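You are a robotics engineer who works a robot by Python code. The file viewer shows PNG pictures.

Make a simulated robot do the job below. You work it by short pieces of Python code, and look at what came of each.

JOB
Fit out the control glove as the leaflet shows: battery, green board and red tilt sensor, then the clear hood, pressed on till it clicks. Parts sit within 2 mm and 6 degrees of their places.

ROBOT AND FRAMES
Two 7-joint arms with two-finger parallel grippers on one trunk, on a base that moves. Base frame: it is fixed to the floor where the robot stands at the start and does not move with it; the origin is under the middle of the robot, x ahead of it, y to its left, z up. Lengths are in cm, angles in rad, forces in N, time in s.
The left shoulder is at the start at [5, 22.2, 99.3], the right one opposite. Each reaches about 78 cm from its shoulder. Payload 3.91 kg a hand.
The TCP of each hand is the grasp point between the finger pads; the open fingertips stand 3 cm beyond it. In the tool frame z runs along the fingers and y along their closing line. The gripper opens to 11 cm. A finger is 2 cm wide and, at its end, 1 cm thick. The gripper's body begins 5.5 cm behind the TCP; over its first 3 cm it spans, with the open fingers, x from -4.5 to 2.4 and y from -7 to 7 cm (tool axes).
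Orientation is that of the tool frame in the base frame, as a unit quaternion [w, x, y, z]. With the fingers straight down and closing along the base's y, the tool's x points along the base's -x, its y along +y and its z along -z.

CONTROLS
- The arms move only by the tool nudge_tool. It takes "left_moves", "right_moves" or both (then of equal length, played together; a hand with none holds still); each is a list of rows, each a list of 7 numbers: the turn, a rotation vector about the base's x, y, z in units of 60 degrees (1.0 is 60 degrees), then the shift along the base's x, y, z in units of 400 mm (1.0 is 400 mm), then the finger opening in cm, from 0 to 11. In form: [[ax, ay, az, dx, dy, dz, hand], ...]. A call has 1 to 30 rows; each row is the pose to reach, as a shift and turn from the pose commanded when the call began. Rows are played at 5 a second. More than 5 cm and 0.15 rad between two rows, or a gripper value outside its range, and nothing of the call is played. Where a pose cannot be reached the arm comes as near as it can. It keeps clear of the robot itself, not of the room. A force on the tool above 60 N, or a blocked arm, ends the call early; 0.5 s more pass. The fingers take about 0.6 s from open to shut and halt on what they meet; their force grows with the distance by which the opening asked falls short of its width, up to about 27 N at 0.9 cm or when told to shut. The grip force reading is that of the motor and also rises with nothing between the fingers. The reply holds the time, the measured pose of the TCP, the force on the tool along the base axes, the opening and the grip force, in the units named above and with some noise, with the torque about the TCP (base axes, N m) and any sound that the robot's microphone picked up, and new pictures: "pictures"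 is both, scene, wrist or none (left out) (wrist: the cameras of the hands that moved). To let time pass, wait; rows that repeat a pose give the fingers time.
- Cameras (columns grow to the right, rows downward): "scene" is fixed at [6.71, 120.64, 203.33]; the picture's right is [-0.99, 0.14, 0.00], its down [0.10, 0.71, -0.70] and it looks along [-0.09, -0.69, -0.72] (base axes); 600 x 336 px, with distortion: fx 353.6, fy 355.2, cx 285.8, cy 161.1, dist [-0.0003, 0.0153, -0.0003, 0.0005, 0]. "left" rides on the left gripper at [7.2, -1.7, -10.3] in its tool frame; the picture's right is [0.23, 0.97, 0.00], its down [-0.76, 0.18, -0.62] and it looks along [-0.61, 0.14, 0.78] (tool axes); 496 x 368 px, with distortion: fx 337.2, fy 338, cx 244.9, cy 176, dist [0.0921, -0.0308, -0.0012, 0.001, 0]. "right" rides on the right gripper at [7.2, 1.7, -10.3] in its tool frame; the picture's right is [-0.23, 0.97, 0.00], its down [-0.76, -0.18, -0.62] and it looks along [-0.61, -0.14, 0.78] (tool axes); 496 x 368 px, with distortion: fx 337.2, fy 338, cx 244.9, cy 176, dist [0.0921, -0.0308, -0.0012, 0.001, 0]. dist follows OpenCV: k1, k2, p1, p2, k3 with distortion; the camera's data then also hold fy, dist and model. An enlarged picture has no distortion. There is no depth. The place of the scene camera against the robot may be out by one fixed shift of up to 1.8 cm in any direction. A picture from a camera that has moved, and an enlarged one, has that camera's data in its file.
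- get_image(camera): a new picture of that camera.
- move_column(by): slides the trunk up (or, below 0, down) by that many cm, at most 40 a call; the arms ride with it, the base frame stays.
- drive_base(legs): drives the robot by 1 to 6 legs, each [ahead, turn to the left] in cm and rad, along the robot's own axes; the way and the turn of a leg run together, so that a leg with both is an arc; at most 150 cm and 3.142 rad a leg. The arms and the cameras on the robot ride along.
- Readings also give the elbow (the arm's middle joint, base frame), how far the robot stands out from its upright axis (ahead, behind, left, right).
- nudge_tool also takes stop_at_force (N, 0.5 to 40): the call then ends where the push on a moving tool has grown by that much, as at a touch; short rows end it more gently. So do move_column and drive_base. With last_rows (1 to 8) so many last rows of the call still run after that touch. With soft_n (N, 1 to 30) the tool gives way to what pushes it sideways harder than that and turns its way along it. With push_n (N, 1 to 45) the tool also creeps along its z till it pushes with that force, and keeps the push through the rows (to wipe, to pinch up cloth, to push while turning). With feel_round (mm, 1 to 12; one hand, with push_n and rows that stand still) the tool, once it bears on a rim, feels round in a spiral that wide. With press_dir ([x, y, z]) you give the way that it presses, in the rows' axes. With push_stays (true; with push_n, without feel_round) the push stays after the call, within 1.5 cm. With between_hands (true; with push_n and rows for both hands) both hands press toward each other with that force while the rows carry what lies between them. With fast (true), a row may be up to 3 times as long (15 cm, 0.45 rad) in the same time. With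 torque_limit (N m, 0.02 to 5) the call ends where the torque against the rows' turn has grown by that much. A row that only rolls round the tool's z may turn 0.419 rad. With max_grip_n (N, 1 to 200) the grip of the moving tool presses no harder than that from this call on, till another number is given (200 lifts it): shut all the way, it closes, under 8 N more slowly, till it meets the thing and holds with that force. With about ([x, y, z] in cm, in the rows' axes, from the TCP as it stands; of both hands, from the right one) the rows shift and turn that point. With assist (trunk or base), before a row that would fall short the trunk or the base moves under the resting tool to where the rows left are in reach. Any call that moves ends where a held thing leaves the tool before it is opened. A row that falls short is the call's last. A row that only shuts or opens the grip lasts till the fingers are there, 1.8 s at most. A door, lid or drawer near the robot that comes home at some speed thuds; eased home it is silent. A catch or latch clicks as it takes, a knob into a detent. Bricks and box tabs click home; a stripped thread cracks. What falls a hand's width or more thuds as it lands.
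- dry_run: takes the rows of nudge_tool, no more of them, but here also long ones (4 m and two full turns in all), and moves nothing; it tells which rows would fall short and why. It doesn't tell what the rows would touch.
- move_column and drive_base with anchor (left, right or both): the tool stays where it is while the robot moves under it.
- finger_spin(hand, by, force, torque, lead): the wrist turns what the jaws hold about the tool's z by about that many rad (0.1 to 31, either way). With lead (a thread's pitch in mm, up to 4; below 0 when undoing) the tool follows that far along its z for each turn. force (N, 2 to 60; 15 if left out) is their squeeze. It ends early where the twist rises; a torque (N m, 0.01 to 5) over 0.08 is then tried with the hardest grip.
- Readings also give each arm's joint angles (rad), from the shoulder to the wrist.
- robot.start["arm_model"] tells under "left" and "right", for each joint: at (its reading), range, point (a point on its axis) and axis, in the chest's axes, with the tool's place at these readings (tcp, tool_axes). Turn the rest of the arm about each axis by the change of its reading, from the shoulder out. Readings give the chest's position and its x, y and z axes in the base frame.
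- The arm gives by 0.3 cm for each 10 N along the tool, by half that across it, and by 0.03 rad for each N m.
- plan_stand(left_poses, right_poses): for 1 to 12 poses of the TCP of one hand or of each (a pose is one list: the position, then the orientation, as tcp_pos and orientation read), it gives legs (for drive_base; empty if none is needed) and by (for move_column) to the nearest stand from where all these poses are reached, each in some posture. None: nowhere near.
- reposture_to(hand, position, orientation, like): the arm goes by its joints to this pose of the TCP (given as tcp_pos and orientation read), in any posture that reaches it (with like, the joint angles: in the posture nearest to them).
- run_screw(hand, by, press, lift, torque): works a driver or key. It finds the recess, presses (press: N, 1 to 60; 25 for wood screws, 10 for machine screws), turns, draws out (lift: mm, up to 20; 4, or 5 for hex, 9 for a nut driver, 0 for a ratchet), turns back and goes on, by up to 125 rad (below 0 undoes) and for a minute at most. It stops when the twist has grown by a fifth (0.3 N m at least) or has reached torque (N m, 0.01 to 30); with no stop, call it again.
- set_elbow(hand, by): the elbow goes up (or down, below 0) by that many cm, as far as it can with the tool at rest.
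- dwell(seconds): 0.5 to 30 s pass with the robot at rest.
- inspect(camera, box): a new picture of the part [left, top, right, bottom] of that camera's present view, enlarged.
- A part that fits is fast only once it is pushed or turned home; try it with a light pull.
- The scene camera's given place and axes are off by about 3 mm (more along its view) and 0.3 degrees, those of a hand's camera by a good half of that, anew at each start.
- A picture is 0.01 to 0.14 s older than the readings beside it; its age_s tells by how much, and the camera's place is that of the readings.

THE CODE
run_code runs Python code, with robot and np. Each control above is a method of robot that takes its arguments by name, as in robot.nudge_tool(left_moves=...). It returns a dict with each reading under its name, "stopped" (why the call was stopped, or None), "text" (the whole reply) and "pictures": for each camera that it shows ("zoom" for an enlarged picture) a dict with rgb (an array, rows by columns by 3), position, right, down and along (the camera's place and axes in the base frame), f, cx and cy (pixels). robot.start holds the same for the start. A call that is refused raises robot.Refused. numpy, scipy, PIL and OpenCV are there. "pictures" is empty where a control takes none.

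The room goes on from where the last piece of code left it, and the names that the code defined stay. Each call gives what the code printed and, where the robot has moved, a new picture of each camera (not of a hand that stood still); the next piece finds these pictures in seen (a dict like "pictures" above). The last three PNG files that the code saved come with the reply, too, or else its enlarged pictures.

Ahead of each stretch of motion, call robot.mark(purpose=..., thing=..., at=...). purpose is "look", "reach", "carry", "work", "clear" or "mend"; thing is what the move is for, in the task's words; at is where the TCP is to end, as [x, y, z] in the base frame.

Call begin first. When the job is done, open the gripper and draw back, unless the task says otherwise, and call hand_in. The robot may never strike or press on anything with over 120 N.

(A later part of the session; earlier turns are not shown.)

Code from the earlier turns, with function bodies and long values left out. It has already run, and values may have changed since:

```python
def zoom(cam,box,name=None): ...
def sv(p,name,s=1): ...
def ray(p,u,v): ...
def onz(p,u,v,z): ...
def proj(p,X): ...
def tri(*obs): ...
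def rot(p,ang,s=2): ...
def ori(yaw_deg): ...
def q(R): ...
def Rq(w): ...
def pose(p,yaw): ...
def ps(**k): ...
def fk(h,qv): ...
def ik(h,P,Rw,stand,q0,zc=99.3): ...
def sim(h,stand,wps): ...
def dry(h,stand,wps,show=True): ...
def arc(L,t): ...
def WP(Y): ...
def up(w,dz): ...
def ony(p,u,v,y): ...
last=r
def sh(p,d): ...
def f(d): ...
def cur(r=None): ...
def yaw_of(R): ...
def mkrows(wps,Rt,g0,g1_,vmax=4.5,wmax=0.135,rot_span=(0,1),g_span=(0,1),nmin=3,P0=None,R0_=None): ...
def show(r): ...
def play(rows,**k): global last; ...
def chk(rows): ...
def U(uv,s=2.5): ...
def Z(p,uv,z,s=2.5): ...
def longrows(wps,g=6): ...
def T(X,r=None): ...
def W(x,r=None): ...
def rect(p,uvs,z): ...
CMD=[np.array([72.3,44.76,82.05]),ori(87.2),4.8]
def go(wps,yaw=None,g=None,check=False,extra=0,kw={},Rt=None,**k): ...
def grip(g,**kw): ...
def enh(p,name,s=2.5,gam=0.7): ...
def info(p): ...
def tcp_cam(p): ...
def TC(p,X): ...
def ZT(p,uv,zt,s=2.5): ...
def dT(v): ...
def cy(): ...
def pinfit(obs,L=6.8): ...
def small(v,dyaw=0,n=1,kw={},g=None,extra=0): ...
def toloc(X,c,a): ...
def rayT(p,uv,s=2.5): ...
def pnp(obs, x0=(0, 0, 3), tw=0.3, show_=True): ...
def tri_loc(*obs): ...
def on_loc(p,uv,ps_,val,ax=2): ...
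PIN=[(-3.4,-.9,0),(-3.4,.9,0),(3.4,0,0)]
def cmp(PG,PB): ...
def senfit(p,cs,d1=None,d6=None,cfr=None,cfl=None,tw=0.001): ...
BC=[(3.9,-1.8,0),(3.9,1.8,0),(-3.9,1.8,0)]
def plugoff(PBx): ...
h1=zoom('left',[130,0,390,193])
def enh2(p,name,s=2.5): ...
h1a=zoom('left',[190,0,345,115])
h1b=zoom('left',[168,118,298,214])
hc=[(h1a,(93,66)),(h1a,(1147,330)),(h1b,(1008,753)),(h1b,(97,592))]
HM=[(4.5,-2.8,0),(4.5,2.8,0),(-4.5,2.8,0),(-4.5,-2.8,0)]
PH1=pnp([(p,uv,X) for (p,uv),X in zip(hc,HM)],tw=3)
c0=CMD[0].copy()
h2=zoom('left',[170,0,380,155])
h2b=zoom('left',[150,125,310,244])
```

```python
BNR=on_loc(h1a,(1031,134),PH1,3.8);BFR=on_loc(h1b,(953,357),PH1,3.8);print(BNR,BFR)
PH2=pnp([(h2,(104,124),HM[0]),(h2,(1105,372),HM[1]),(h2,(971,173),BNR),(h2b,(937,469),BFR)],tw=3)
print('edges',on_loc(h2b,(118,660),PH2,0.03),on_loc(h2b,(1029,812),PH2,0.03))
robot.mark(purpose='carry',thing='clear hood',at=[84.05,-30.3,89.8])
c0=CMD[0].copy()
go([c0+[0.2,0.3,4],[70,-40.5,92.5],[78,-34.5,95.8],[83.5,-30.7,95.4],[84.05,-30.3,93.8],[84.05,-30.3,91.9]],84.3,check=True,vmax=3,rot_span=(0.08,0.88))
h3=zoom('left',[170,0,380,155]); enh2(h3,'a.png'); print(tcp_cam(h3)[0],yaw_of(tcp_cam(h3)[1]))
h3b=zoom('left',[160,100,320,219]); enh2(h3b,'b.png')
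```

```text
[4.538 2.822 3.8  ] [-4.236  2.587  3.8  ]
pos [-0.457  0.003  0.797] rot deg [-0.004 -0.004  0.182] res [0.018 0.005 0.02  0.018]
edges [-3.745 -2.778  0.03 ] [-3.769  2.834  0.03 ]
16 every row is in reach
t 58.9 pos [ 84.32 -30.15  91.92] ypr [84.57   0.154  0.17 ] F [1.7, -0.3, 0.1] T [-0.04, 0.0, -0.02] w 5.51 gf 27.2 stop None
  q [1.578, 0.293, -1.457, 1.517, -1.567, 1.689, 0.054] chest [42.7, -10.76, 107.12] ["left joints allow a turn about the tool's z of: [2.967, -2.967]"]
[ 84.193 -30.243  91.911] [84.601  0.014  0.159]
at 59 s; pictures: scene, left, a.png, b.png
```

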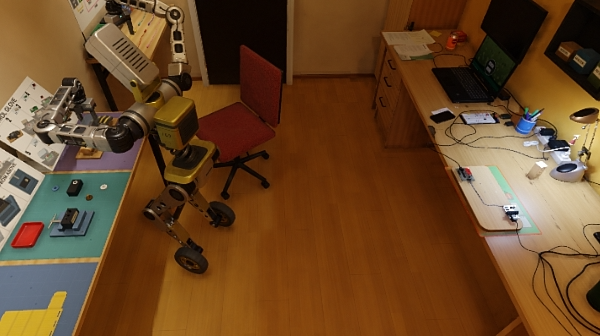

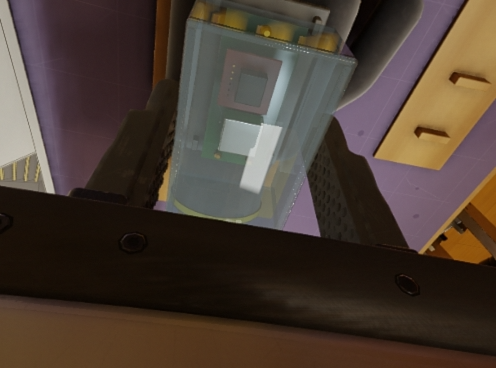

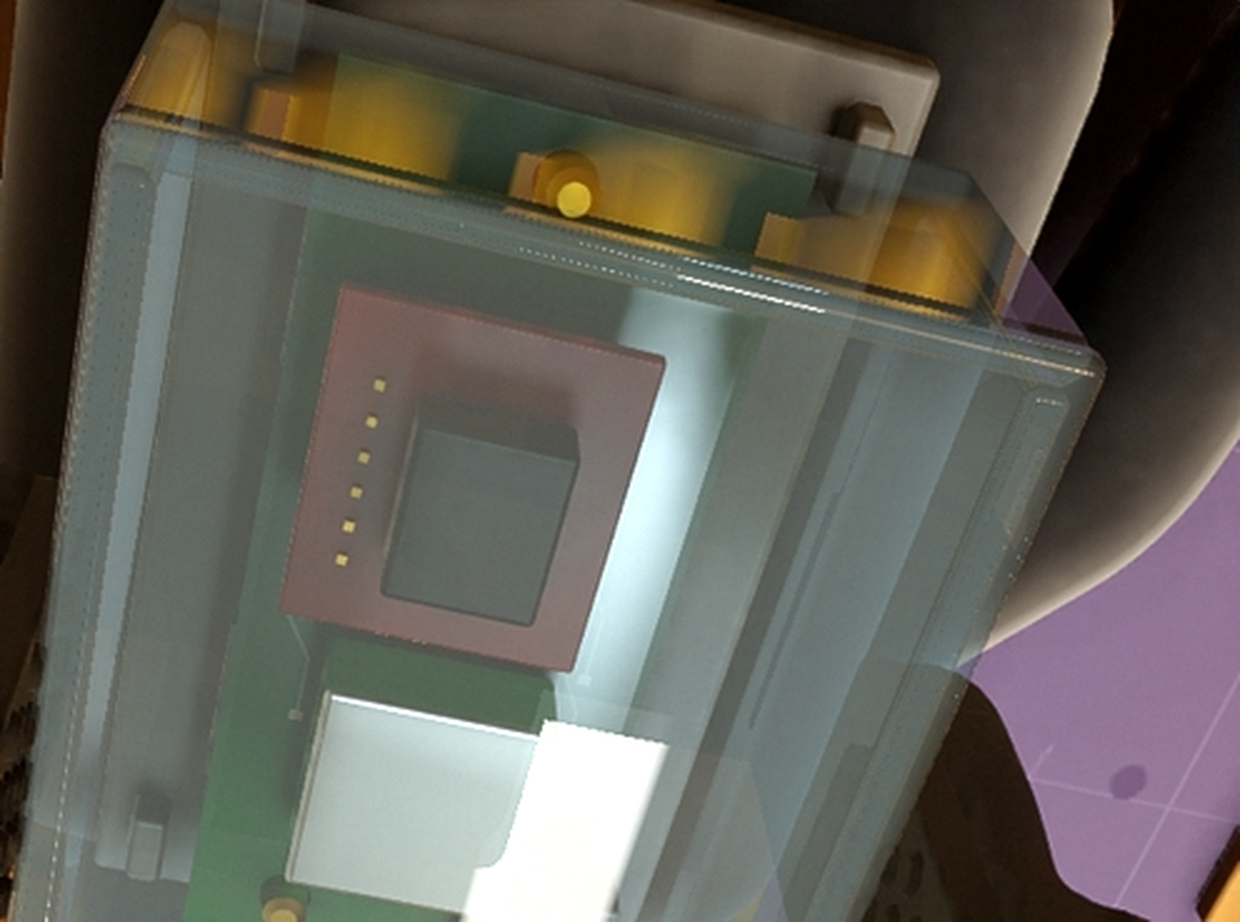

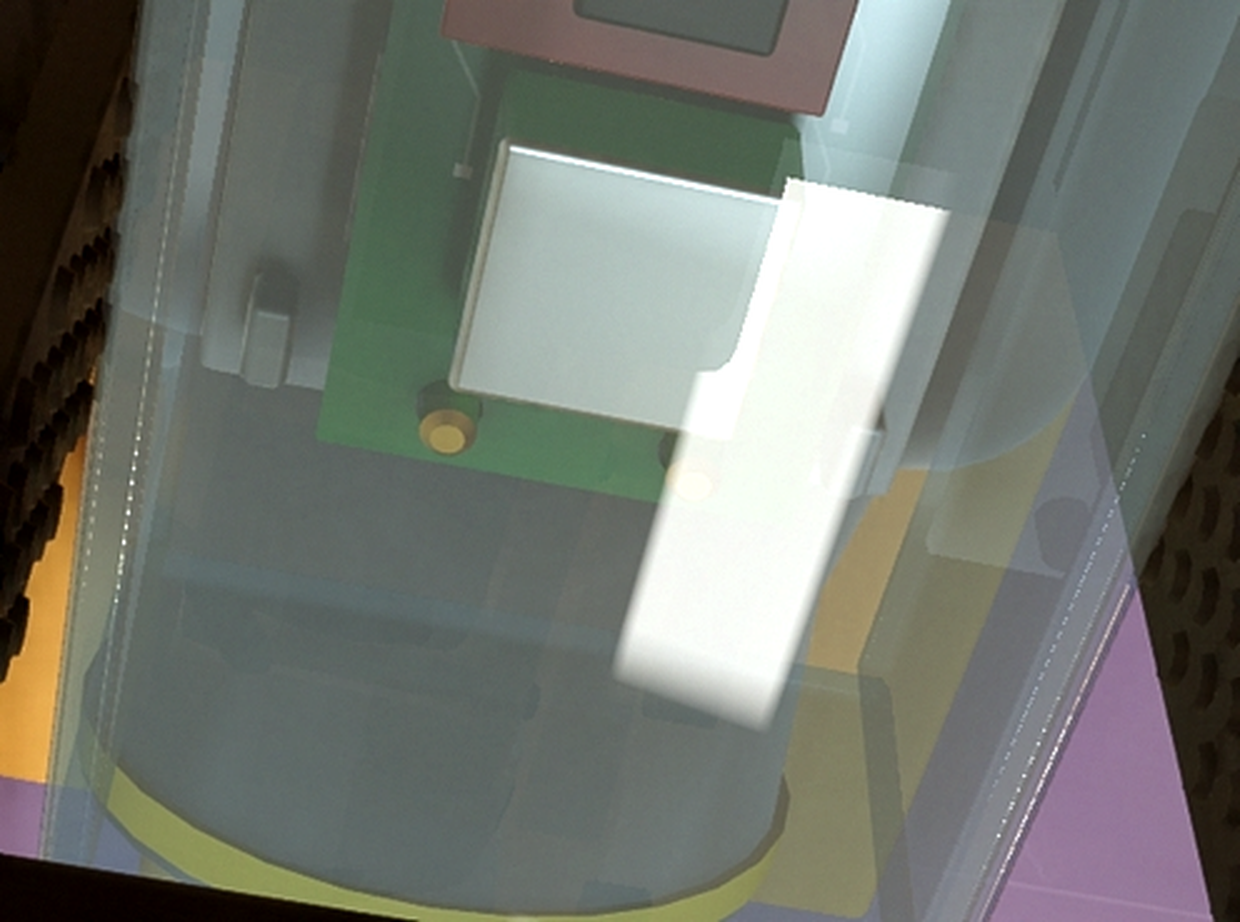

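```python
PG=pnp([(h3b,(447,437),PIN[0]),(h3b,(690,484),PIN[1]),(h3,(574,199),PIN[2])],tw=3)
PBx=pnp([(h3,(338,55),BC[0]),(h3,(816,172),BC[1]),(h3b,(316,440),(-3.9,-1.8,0))],tw=3);cmp(PG,PBx)
PH3=pnp([(h3,(102,126),HM[0]),(h3,(1108,373),HM[1]),(h3,(972,174),BNR)],tw=3)
def hoodoff(PG,PH=PH2):
    d=PG[1].apply([0,0,1.9])+PG[0]-PH[1].apply([0,0.01,3.8])-PH[0];da=np.degrees(PG[1].as_rotvec()[2])-0.05;print('d',d,'da',da);return d,da
d,da=hoodoff(PG)
rows=[[0,0,float(-da/60)]+[float(x) for x in dT([d[0],d[1],z])/40]+[0] for z in np.linspace(0.3,d[2]-0.7,3)]
play(rows);CMD[0]=CMD[0]+dT([d[0],d[1],d[2]-0.7]);CMD[1]=ori(cy()-da)
h4=zoom('left',[170,0,380,155]); enh2(h4,'a.png'); print(tcp_cam(h4)[0],yaw_of(tcp_cam(h4)[1]))
h4b=zoom('left',[160,100,320,219]); enh2(h4b,'b.png')
```

```text
pos [-0.255  0.185  4.971] rot deg [ 0.    -0.     0.314] res [0.009 0.009 0.002]
pos [-0.274  0.161  5.37 ] rot deg [-0.     0.001 -0.223] res [0.004 0.004 0.003]
pin - hole
 [[ 0.028 -0.008 -0.559]
 [ 0.011 -0.008 -0.559]
 [ 0.019  0.056 -0.559]]
pos [-0.448 -0.017  0.742] rot deg [ 0.001 -0.003  0.342] res [0.001 0.012 0.014]
d [0.203 0.172 2.275] da 0.26396468484988805
t 60.0 pos [ 84.12 -30.31  90.39] ypr [84.162  0.154  0.17 ] F [-0.8, 0.7, -1.4] T [0.02, -0.01, 0.01] w 5.51 gf 27.1 stop None
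  q [1.552, 0.288, -1.475, 1.518, -1.592, 1.662, 0.051] chest [42.71, -10.75, 107.12] ["left joints allow a turn about the tool's z of: [2.967, -2.967]"]
[ 84.024 -30.405  90.355] [84.184  0.025  0.112]
at 60 s; pictures: scene, left, a.png, b.png
```

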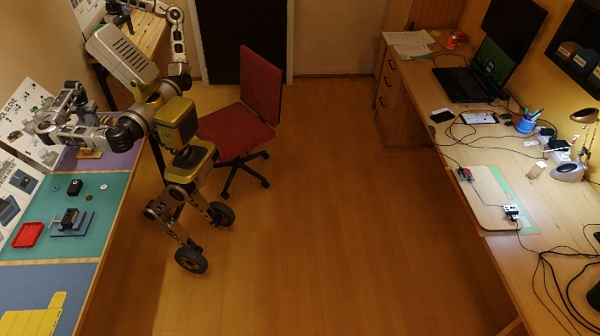

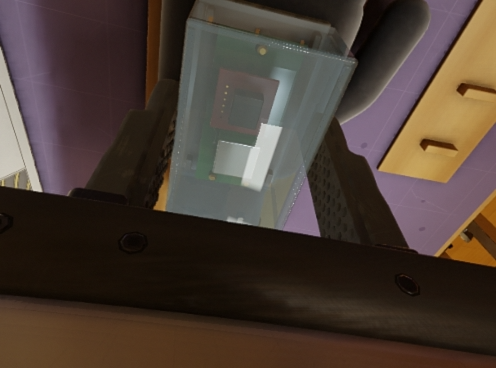

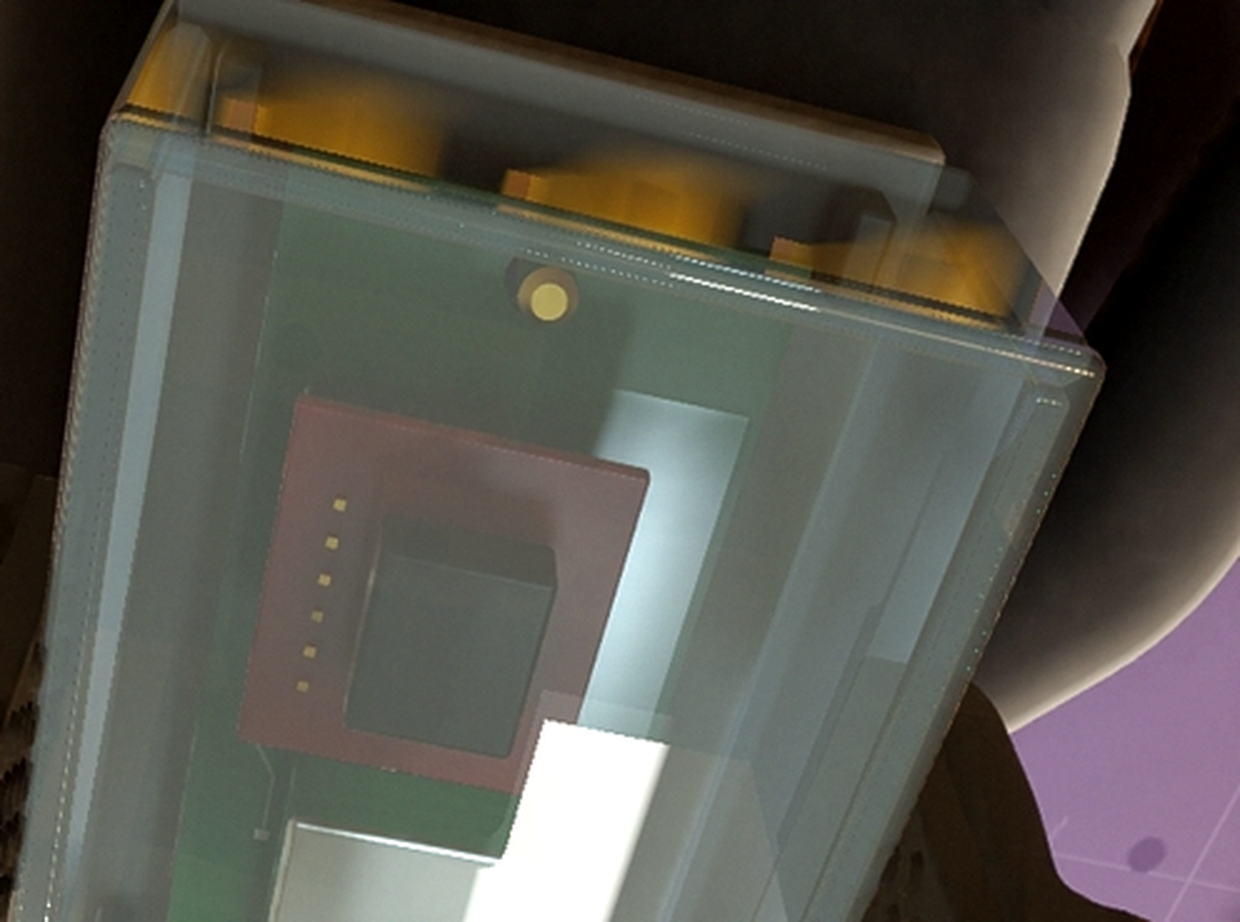

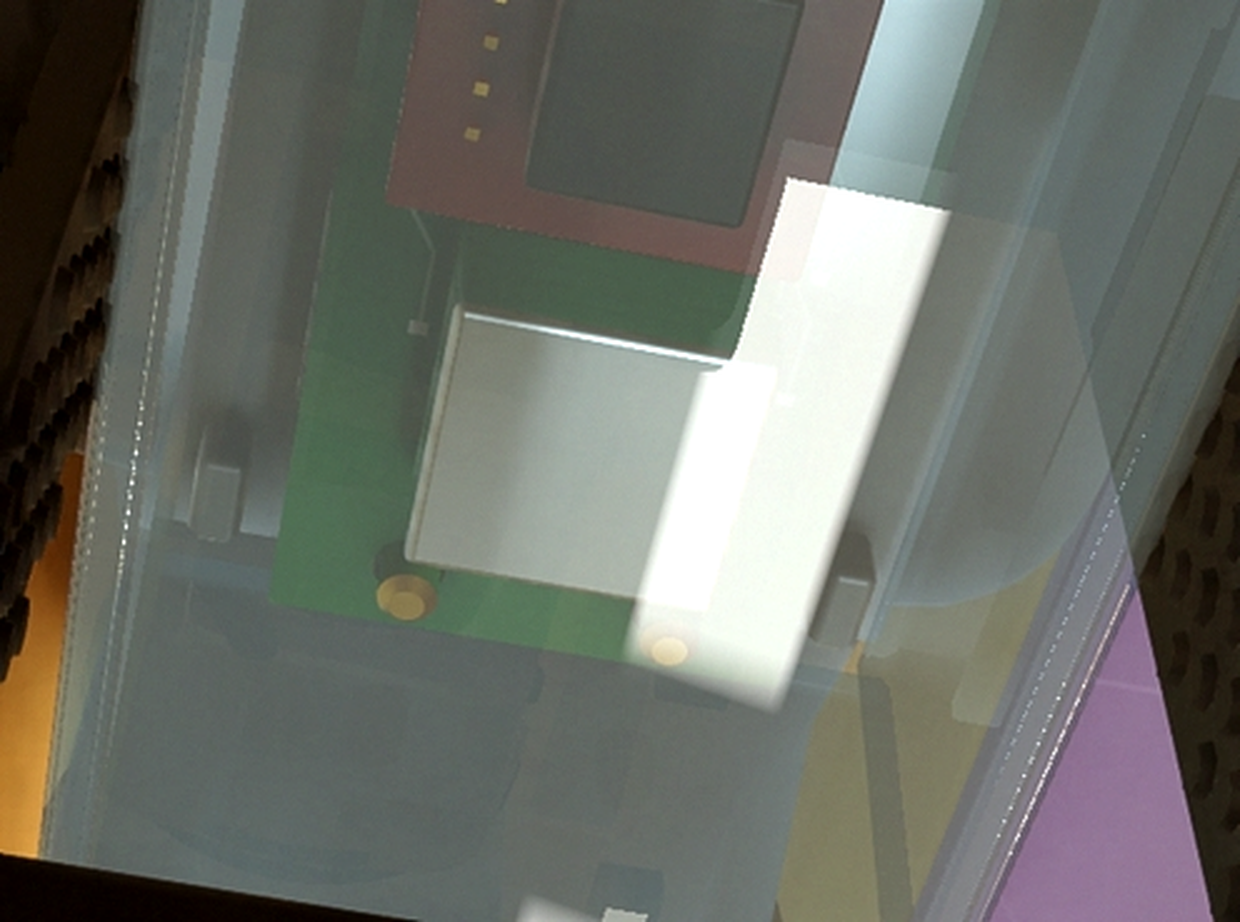

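```python
PG=pnp([(h4b,(406,604),PIN[0]),(h4b,(669,651),PIN[1]),(h4,(549,302),PIN[2])],tw=3)
d,da=hoodoff(PG)
print('plate corner',ZT(h4,(946,160),PG[0][2]+1.95),'hood corner',ZT(h4,(972,174),4.6))
robot.mark(purpose='work',thing='clear hood',at=[84.03,-30.42,89.7])
rows=[[0,0,float(-da/60)]+[float(x) for x in dT([d[0],d[1],z])/40]+[0] for z in (0.05,0.2,0.35,0.5,0.65,0.8,0.95)]
play(rows,stop_at_force=6)
h5=zoom('left',[170,0,380,155]); enh2(h5,'a.png'); print(tcp_cam(h5)[0],yaw_of(tcp_cam(h5)[1]))
h5b=zoom('left',[160,100,320,219]); enh2(h5b,'b.png')
```

```text
pos [-0.501  0.03   3.343] rot deg [-0.    -0.    -0.297] res [0.004 0.004 0.001]
d [-0.043  0.017  0.647] da -0.3467830603941474
plate corner [3.946 2.835 5.293] hood corner [4.044 2.848 4.6  ]
t 62.2 pos [ 83.99 -30.4   89.53] ypr [84.57   0.077  0.085] F [2.0, 2.5, -1.5] T [-0.05, 0.04, -0.01] w 5.51 gf 27.1 stop stopped in row 7 (left hand): the force on the tool changed by as much as was asked; the commanded pose now lies on the row's line, as far along as the tool got
  q [1.539, 0.291, -1.482, 1.525, -1.602, 1.651, 0.061] chest [42.73, -10.73, 107.12] ["left joints allow a turn about the tool's z of: [2.967, -2.967]", 'heard: snap', "stopped in row 7 (left hand): the force on the tool changed by as much as was asked; the commanded pose now lies on the row's line, as far along as the tool got"]
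[ 83.883 -30.397  89.646] [84.701  0.052  0.037]
at 62 s; pictures: scene, left, a.png, b.png
```

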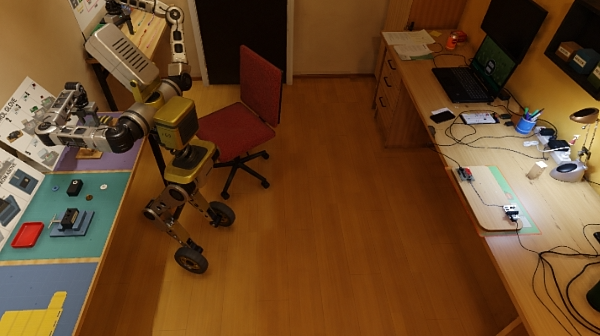

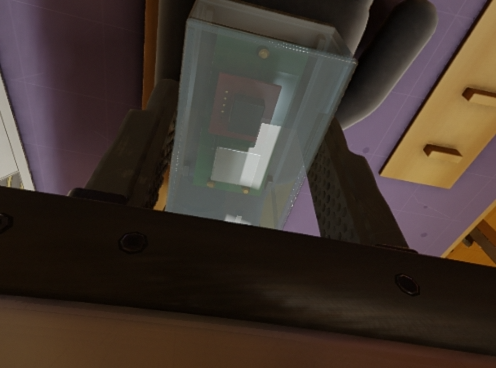

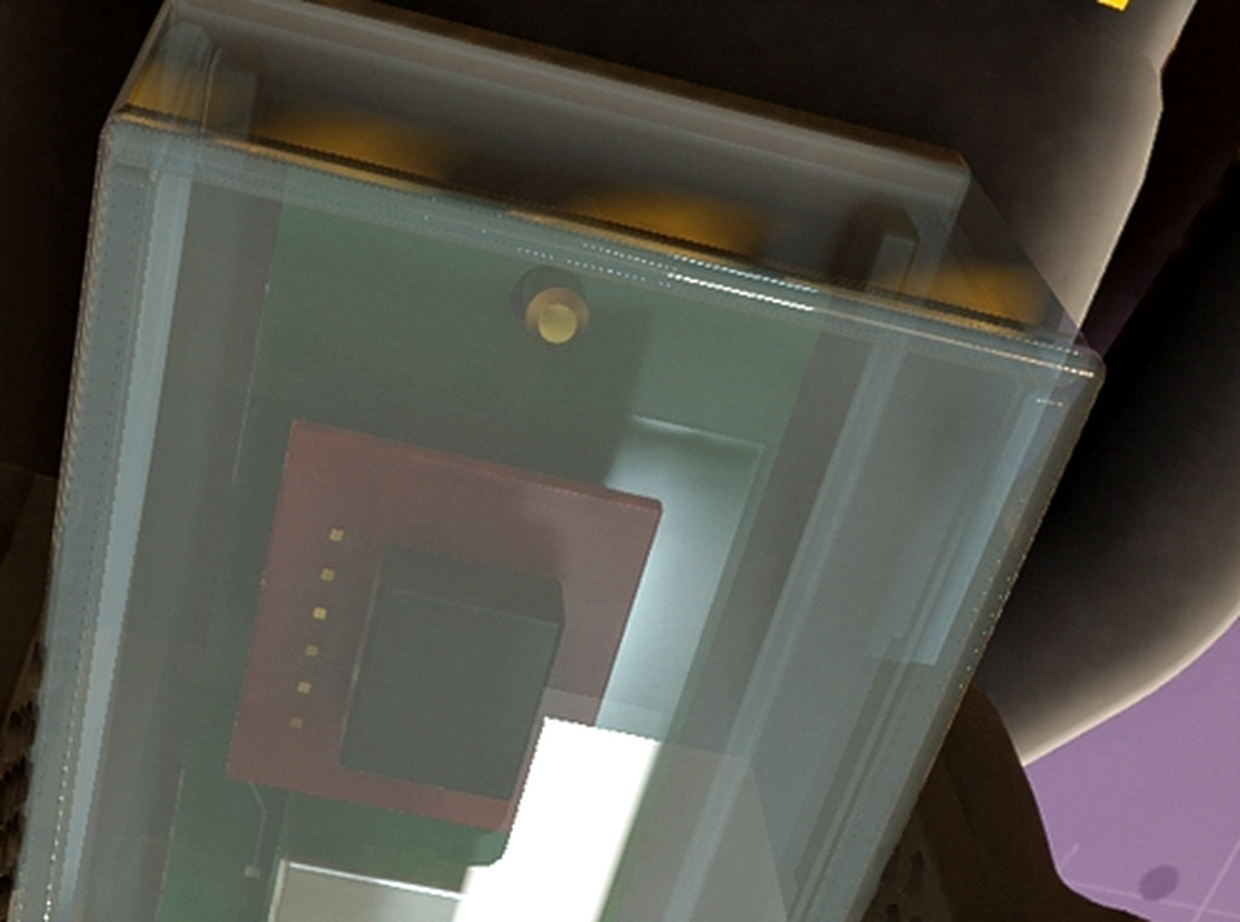

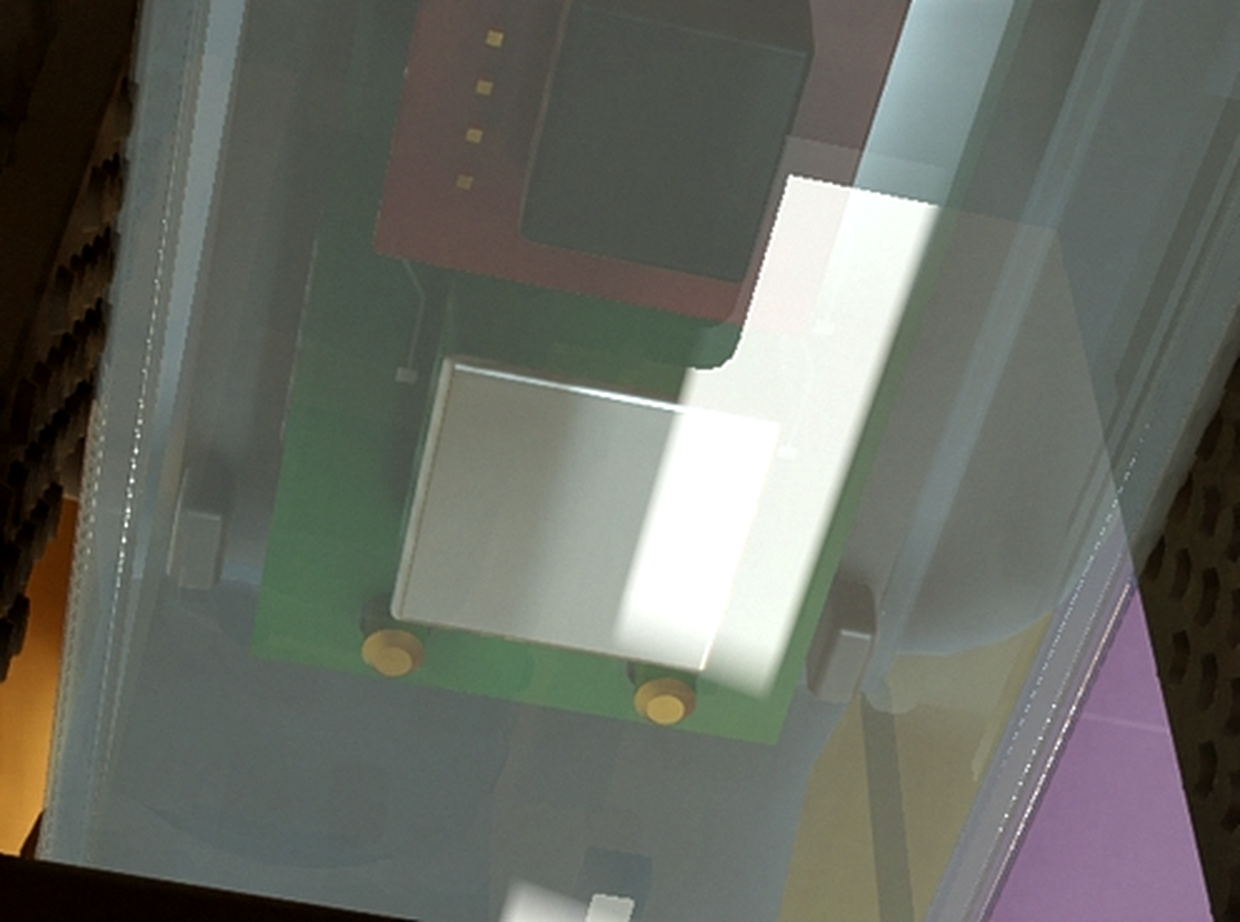

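```python
PG=pnp([(h5b,(392,659),PIN[0]),(h5b,(666,708),PIN[1]),(h5,(558,322),PIN[2])],tw=3)
d,da=hoodoff(PG)
CMD[0]=np.array([83.98,-30.4,89.65]);CMD[1]=ori(84.55)
small([0,0,-0.15],0,n=2,extra=2)
h6=zoom('left',[170,0,380,155]); enh2(h6,'a.png')
```

```text
pos [-0.379  0.003  2.614] rot deg [-0.     0.     0.121] res [0.004 0.004 0.001]
d [ 0.079 -0.01  -0.083] da 0.07079294554206648
t 63.0 pos [ 83.99 -30.4   89.53] ypr [84.57   0.077  0.085] F [2.6, 2.6, -3.4] T [-0.06, -0.05, -0.03] w 5.51 gf 26.9 stop None
  q [1.541, 0.291, -1.482, 1.527, -1.602, 1.651, 0.061] chest [42.74, -10.74, 107.12] ["left joints allow a turn about the tool's z of: [2.967, -2.967]"]
at 63 s; pictures: scene, a.png
```

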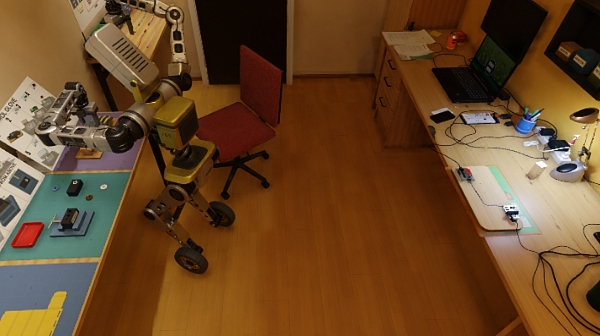

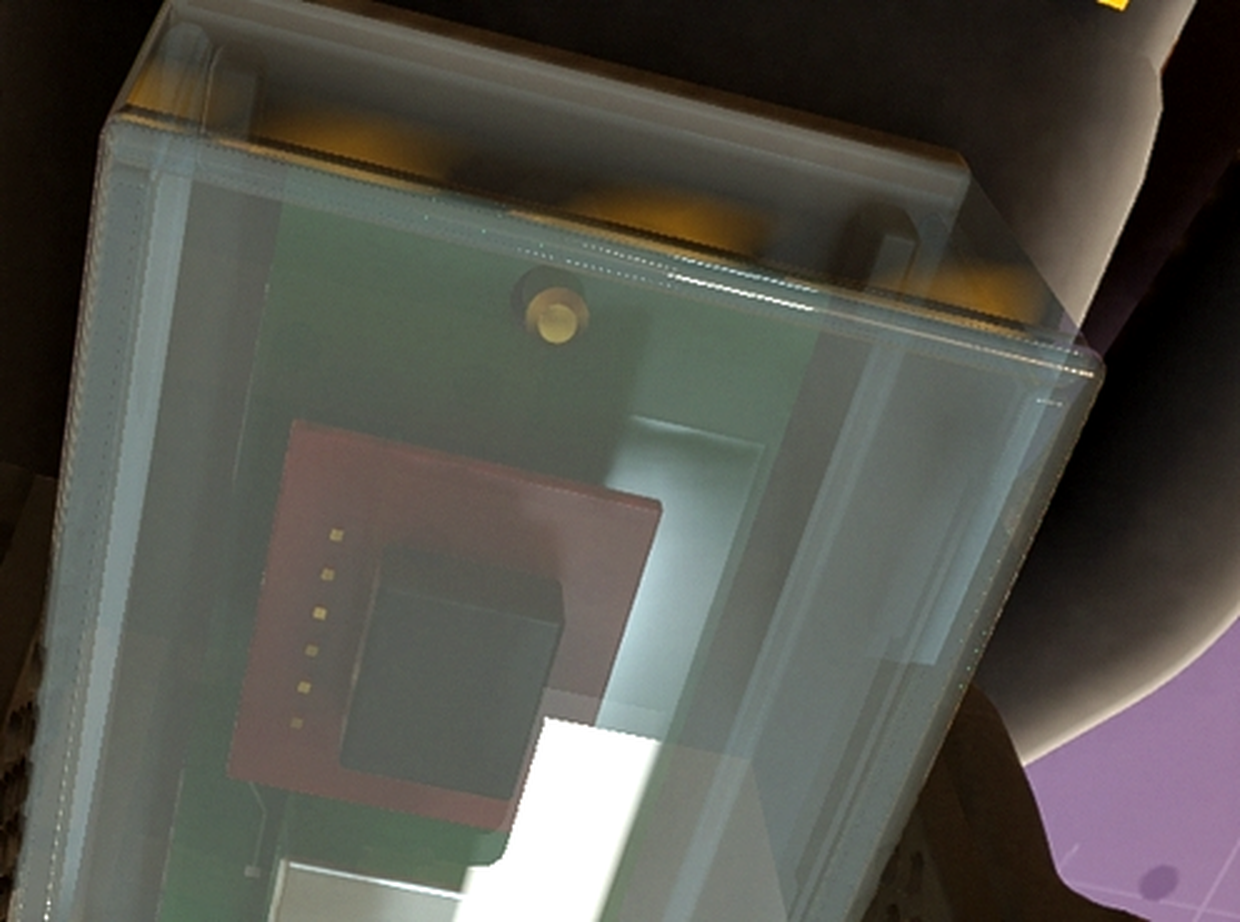

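```python
robot.mark(purpose='clear',thing='clear hood',at=[70,-31.5,97])
grip(8.5)
c0=CMD[0].copy()
go([c0+[0,0,3.5],[81,-30.7,96],[70,-31.5,97]],75,9,check=True,vmax=3,rot_span=(0.3,1))
f=seen if False else None
pl=robot.get_image(camera='left')['pictures']['left'];uv=proj(pl,[84.05,-30,86.7])[0];print(uv)
x0=int(max(0,uv[0]-95));y0=int(max(0,uv[1]-70))
f1=zoom('left',[x0,y0,x0+190,y0+141]); enh2(f1,'a.png')
f2=zoom('scene',[65,110,125,162]); sv(f2,'b.png',2)
f3=zoom('scene',[0,160,150,270]); sv(f3,'c.png',2)
```

```text
t 64.0 pos [ 83.98 -30.4   89.53] ypr [84.57   0.077  0.085] F [0.1, 0.3, -0.5] T [0.0, -0.04, 0.01] w 8.58 gf 0.0 stop None
  q [1.539, 0.293, -1.482, 1.525, -1.602, 1.651, 0.059] chest [42.7, -10.75, 107.12] ["left joints allow a turn about the tool's z of: [2.967, -2.967]"]
9 every row is in reach
t 66.2 pos [ 69.86 -31.36  97.12] ypr [74.886 -0.161 -0.021] F [0.5, 0.5, -0.7] T [-0.01, -0.03, 0.0] w 8.83 gf 0.1 stop None
  q [1.703, 0.099, -1.4, 1.752, -1.41, 1.726, 0.337] chest [42.75, -10.8, 107.11] ["left joints allow a turn about the tool's z of: [3.316, -3.316]"]
[21.79  86.873]
at 66 s; pictures: scene, left, a.png, b.png, c.png
```

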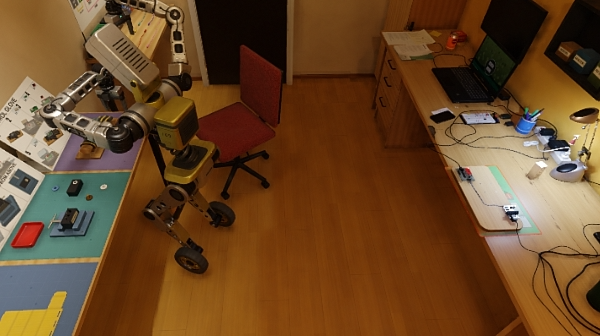

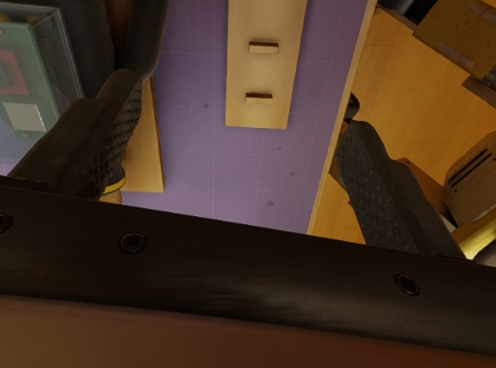

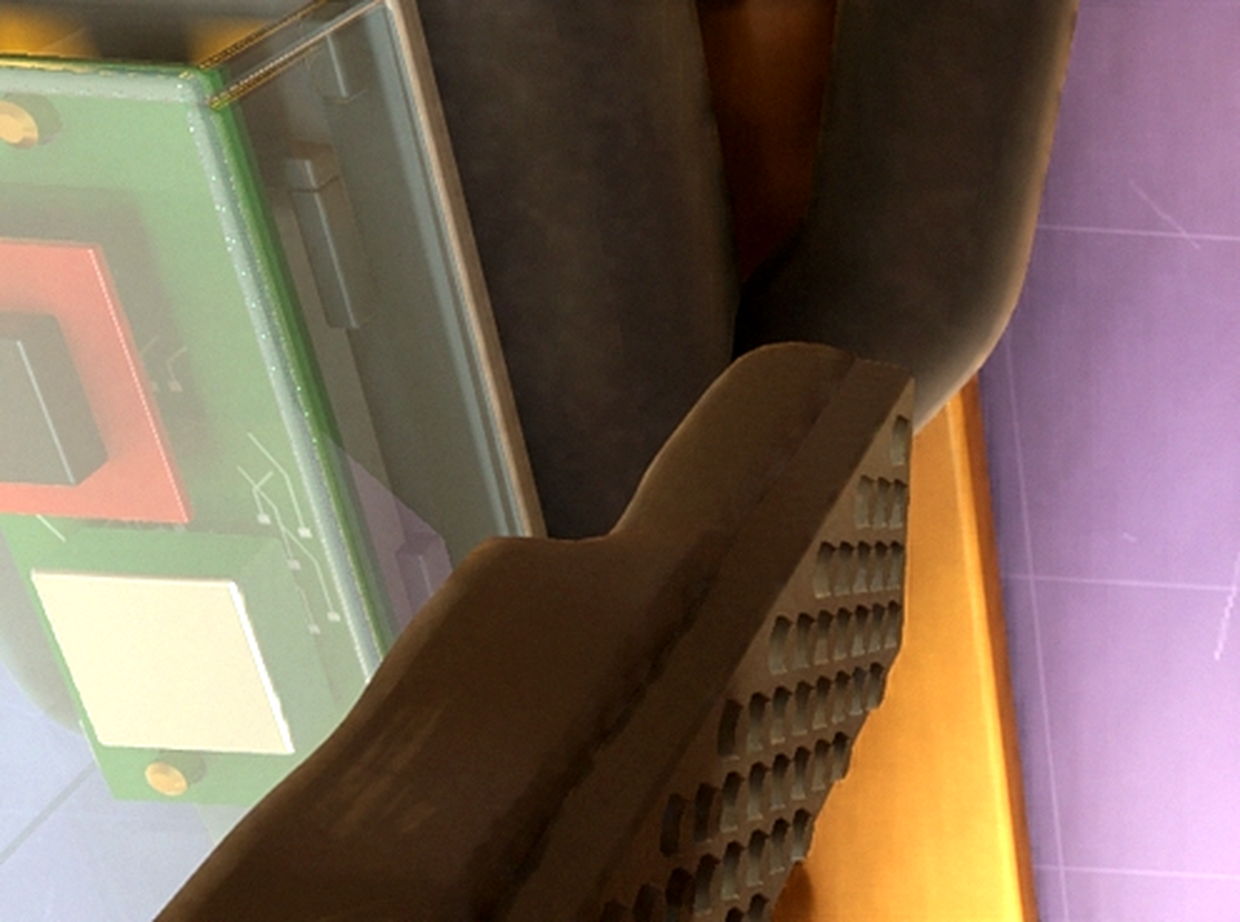

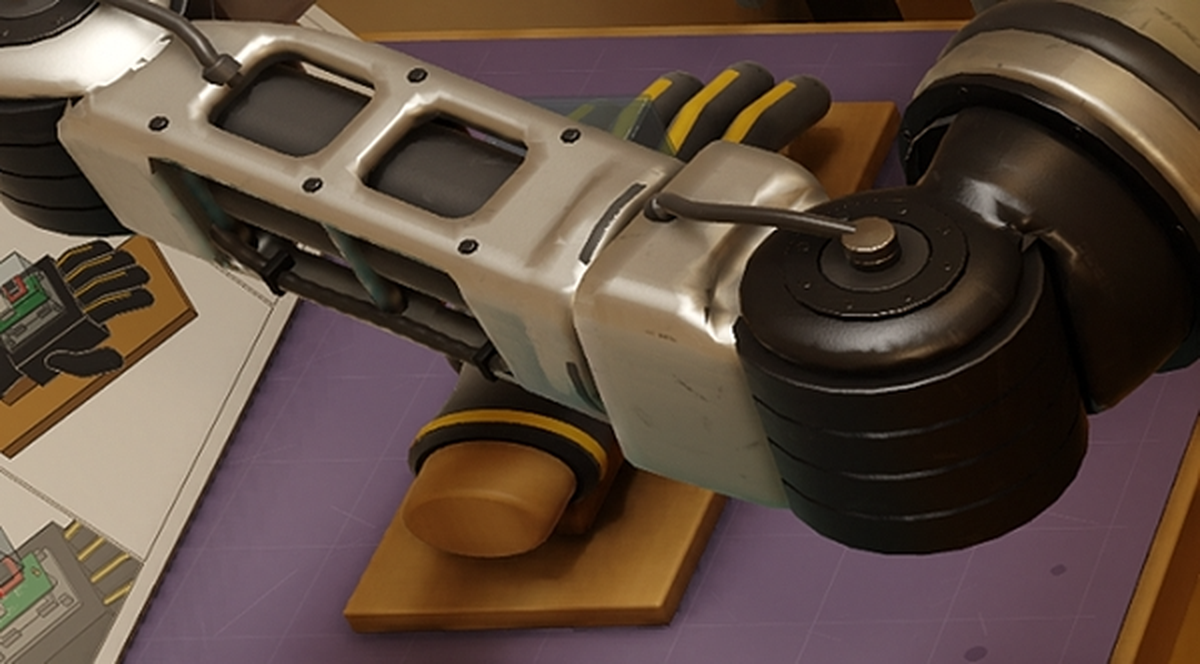

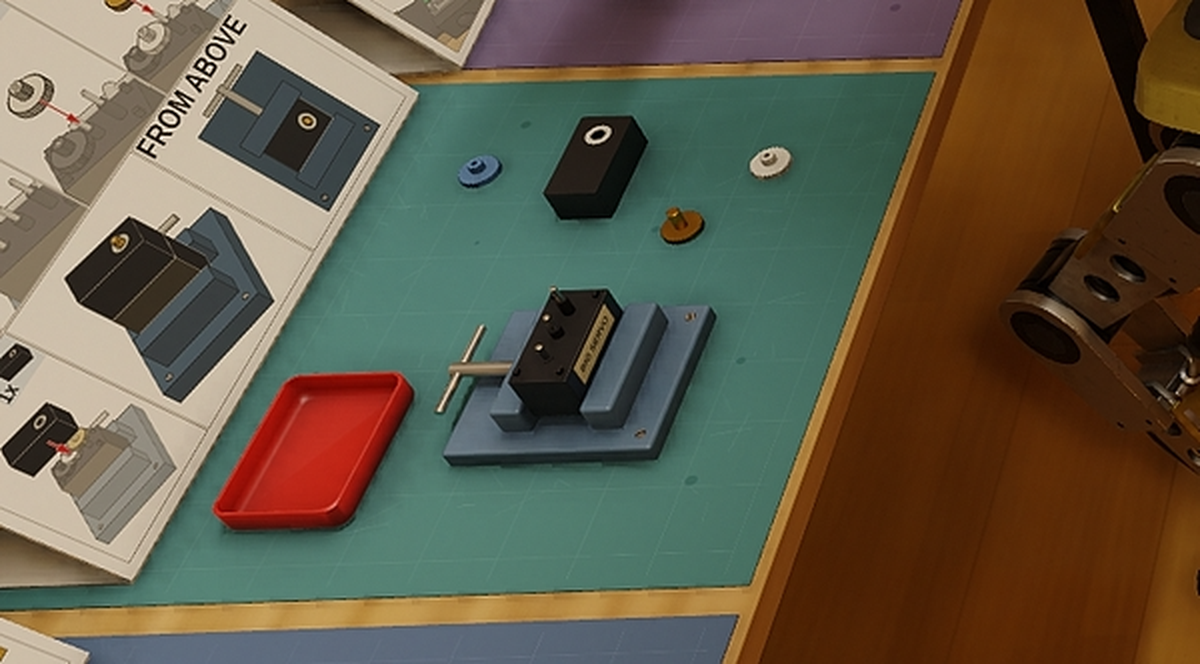

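Request:
hand_in()

```text
Handed in.
```

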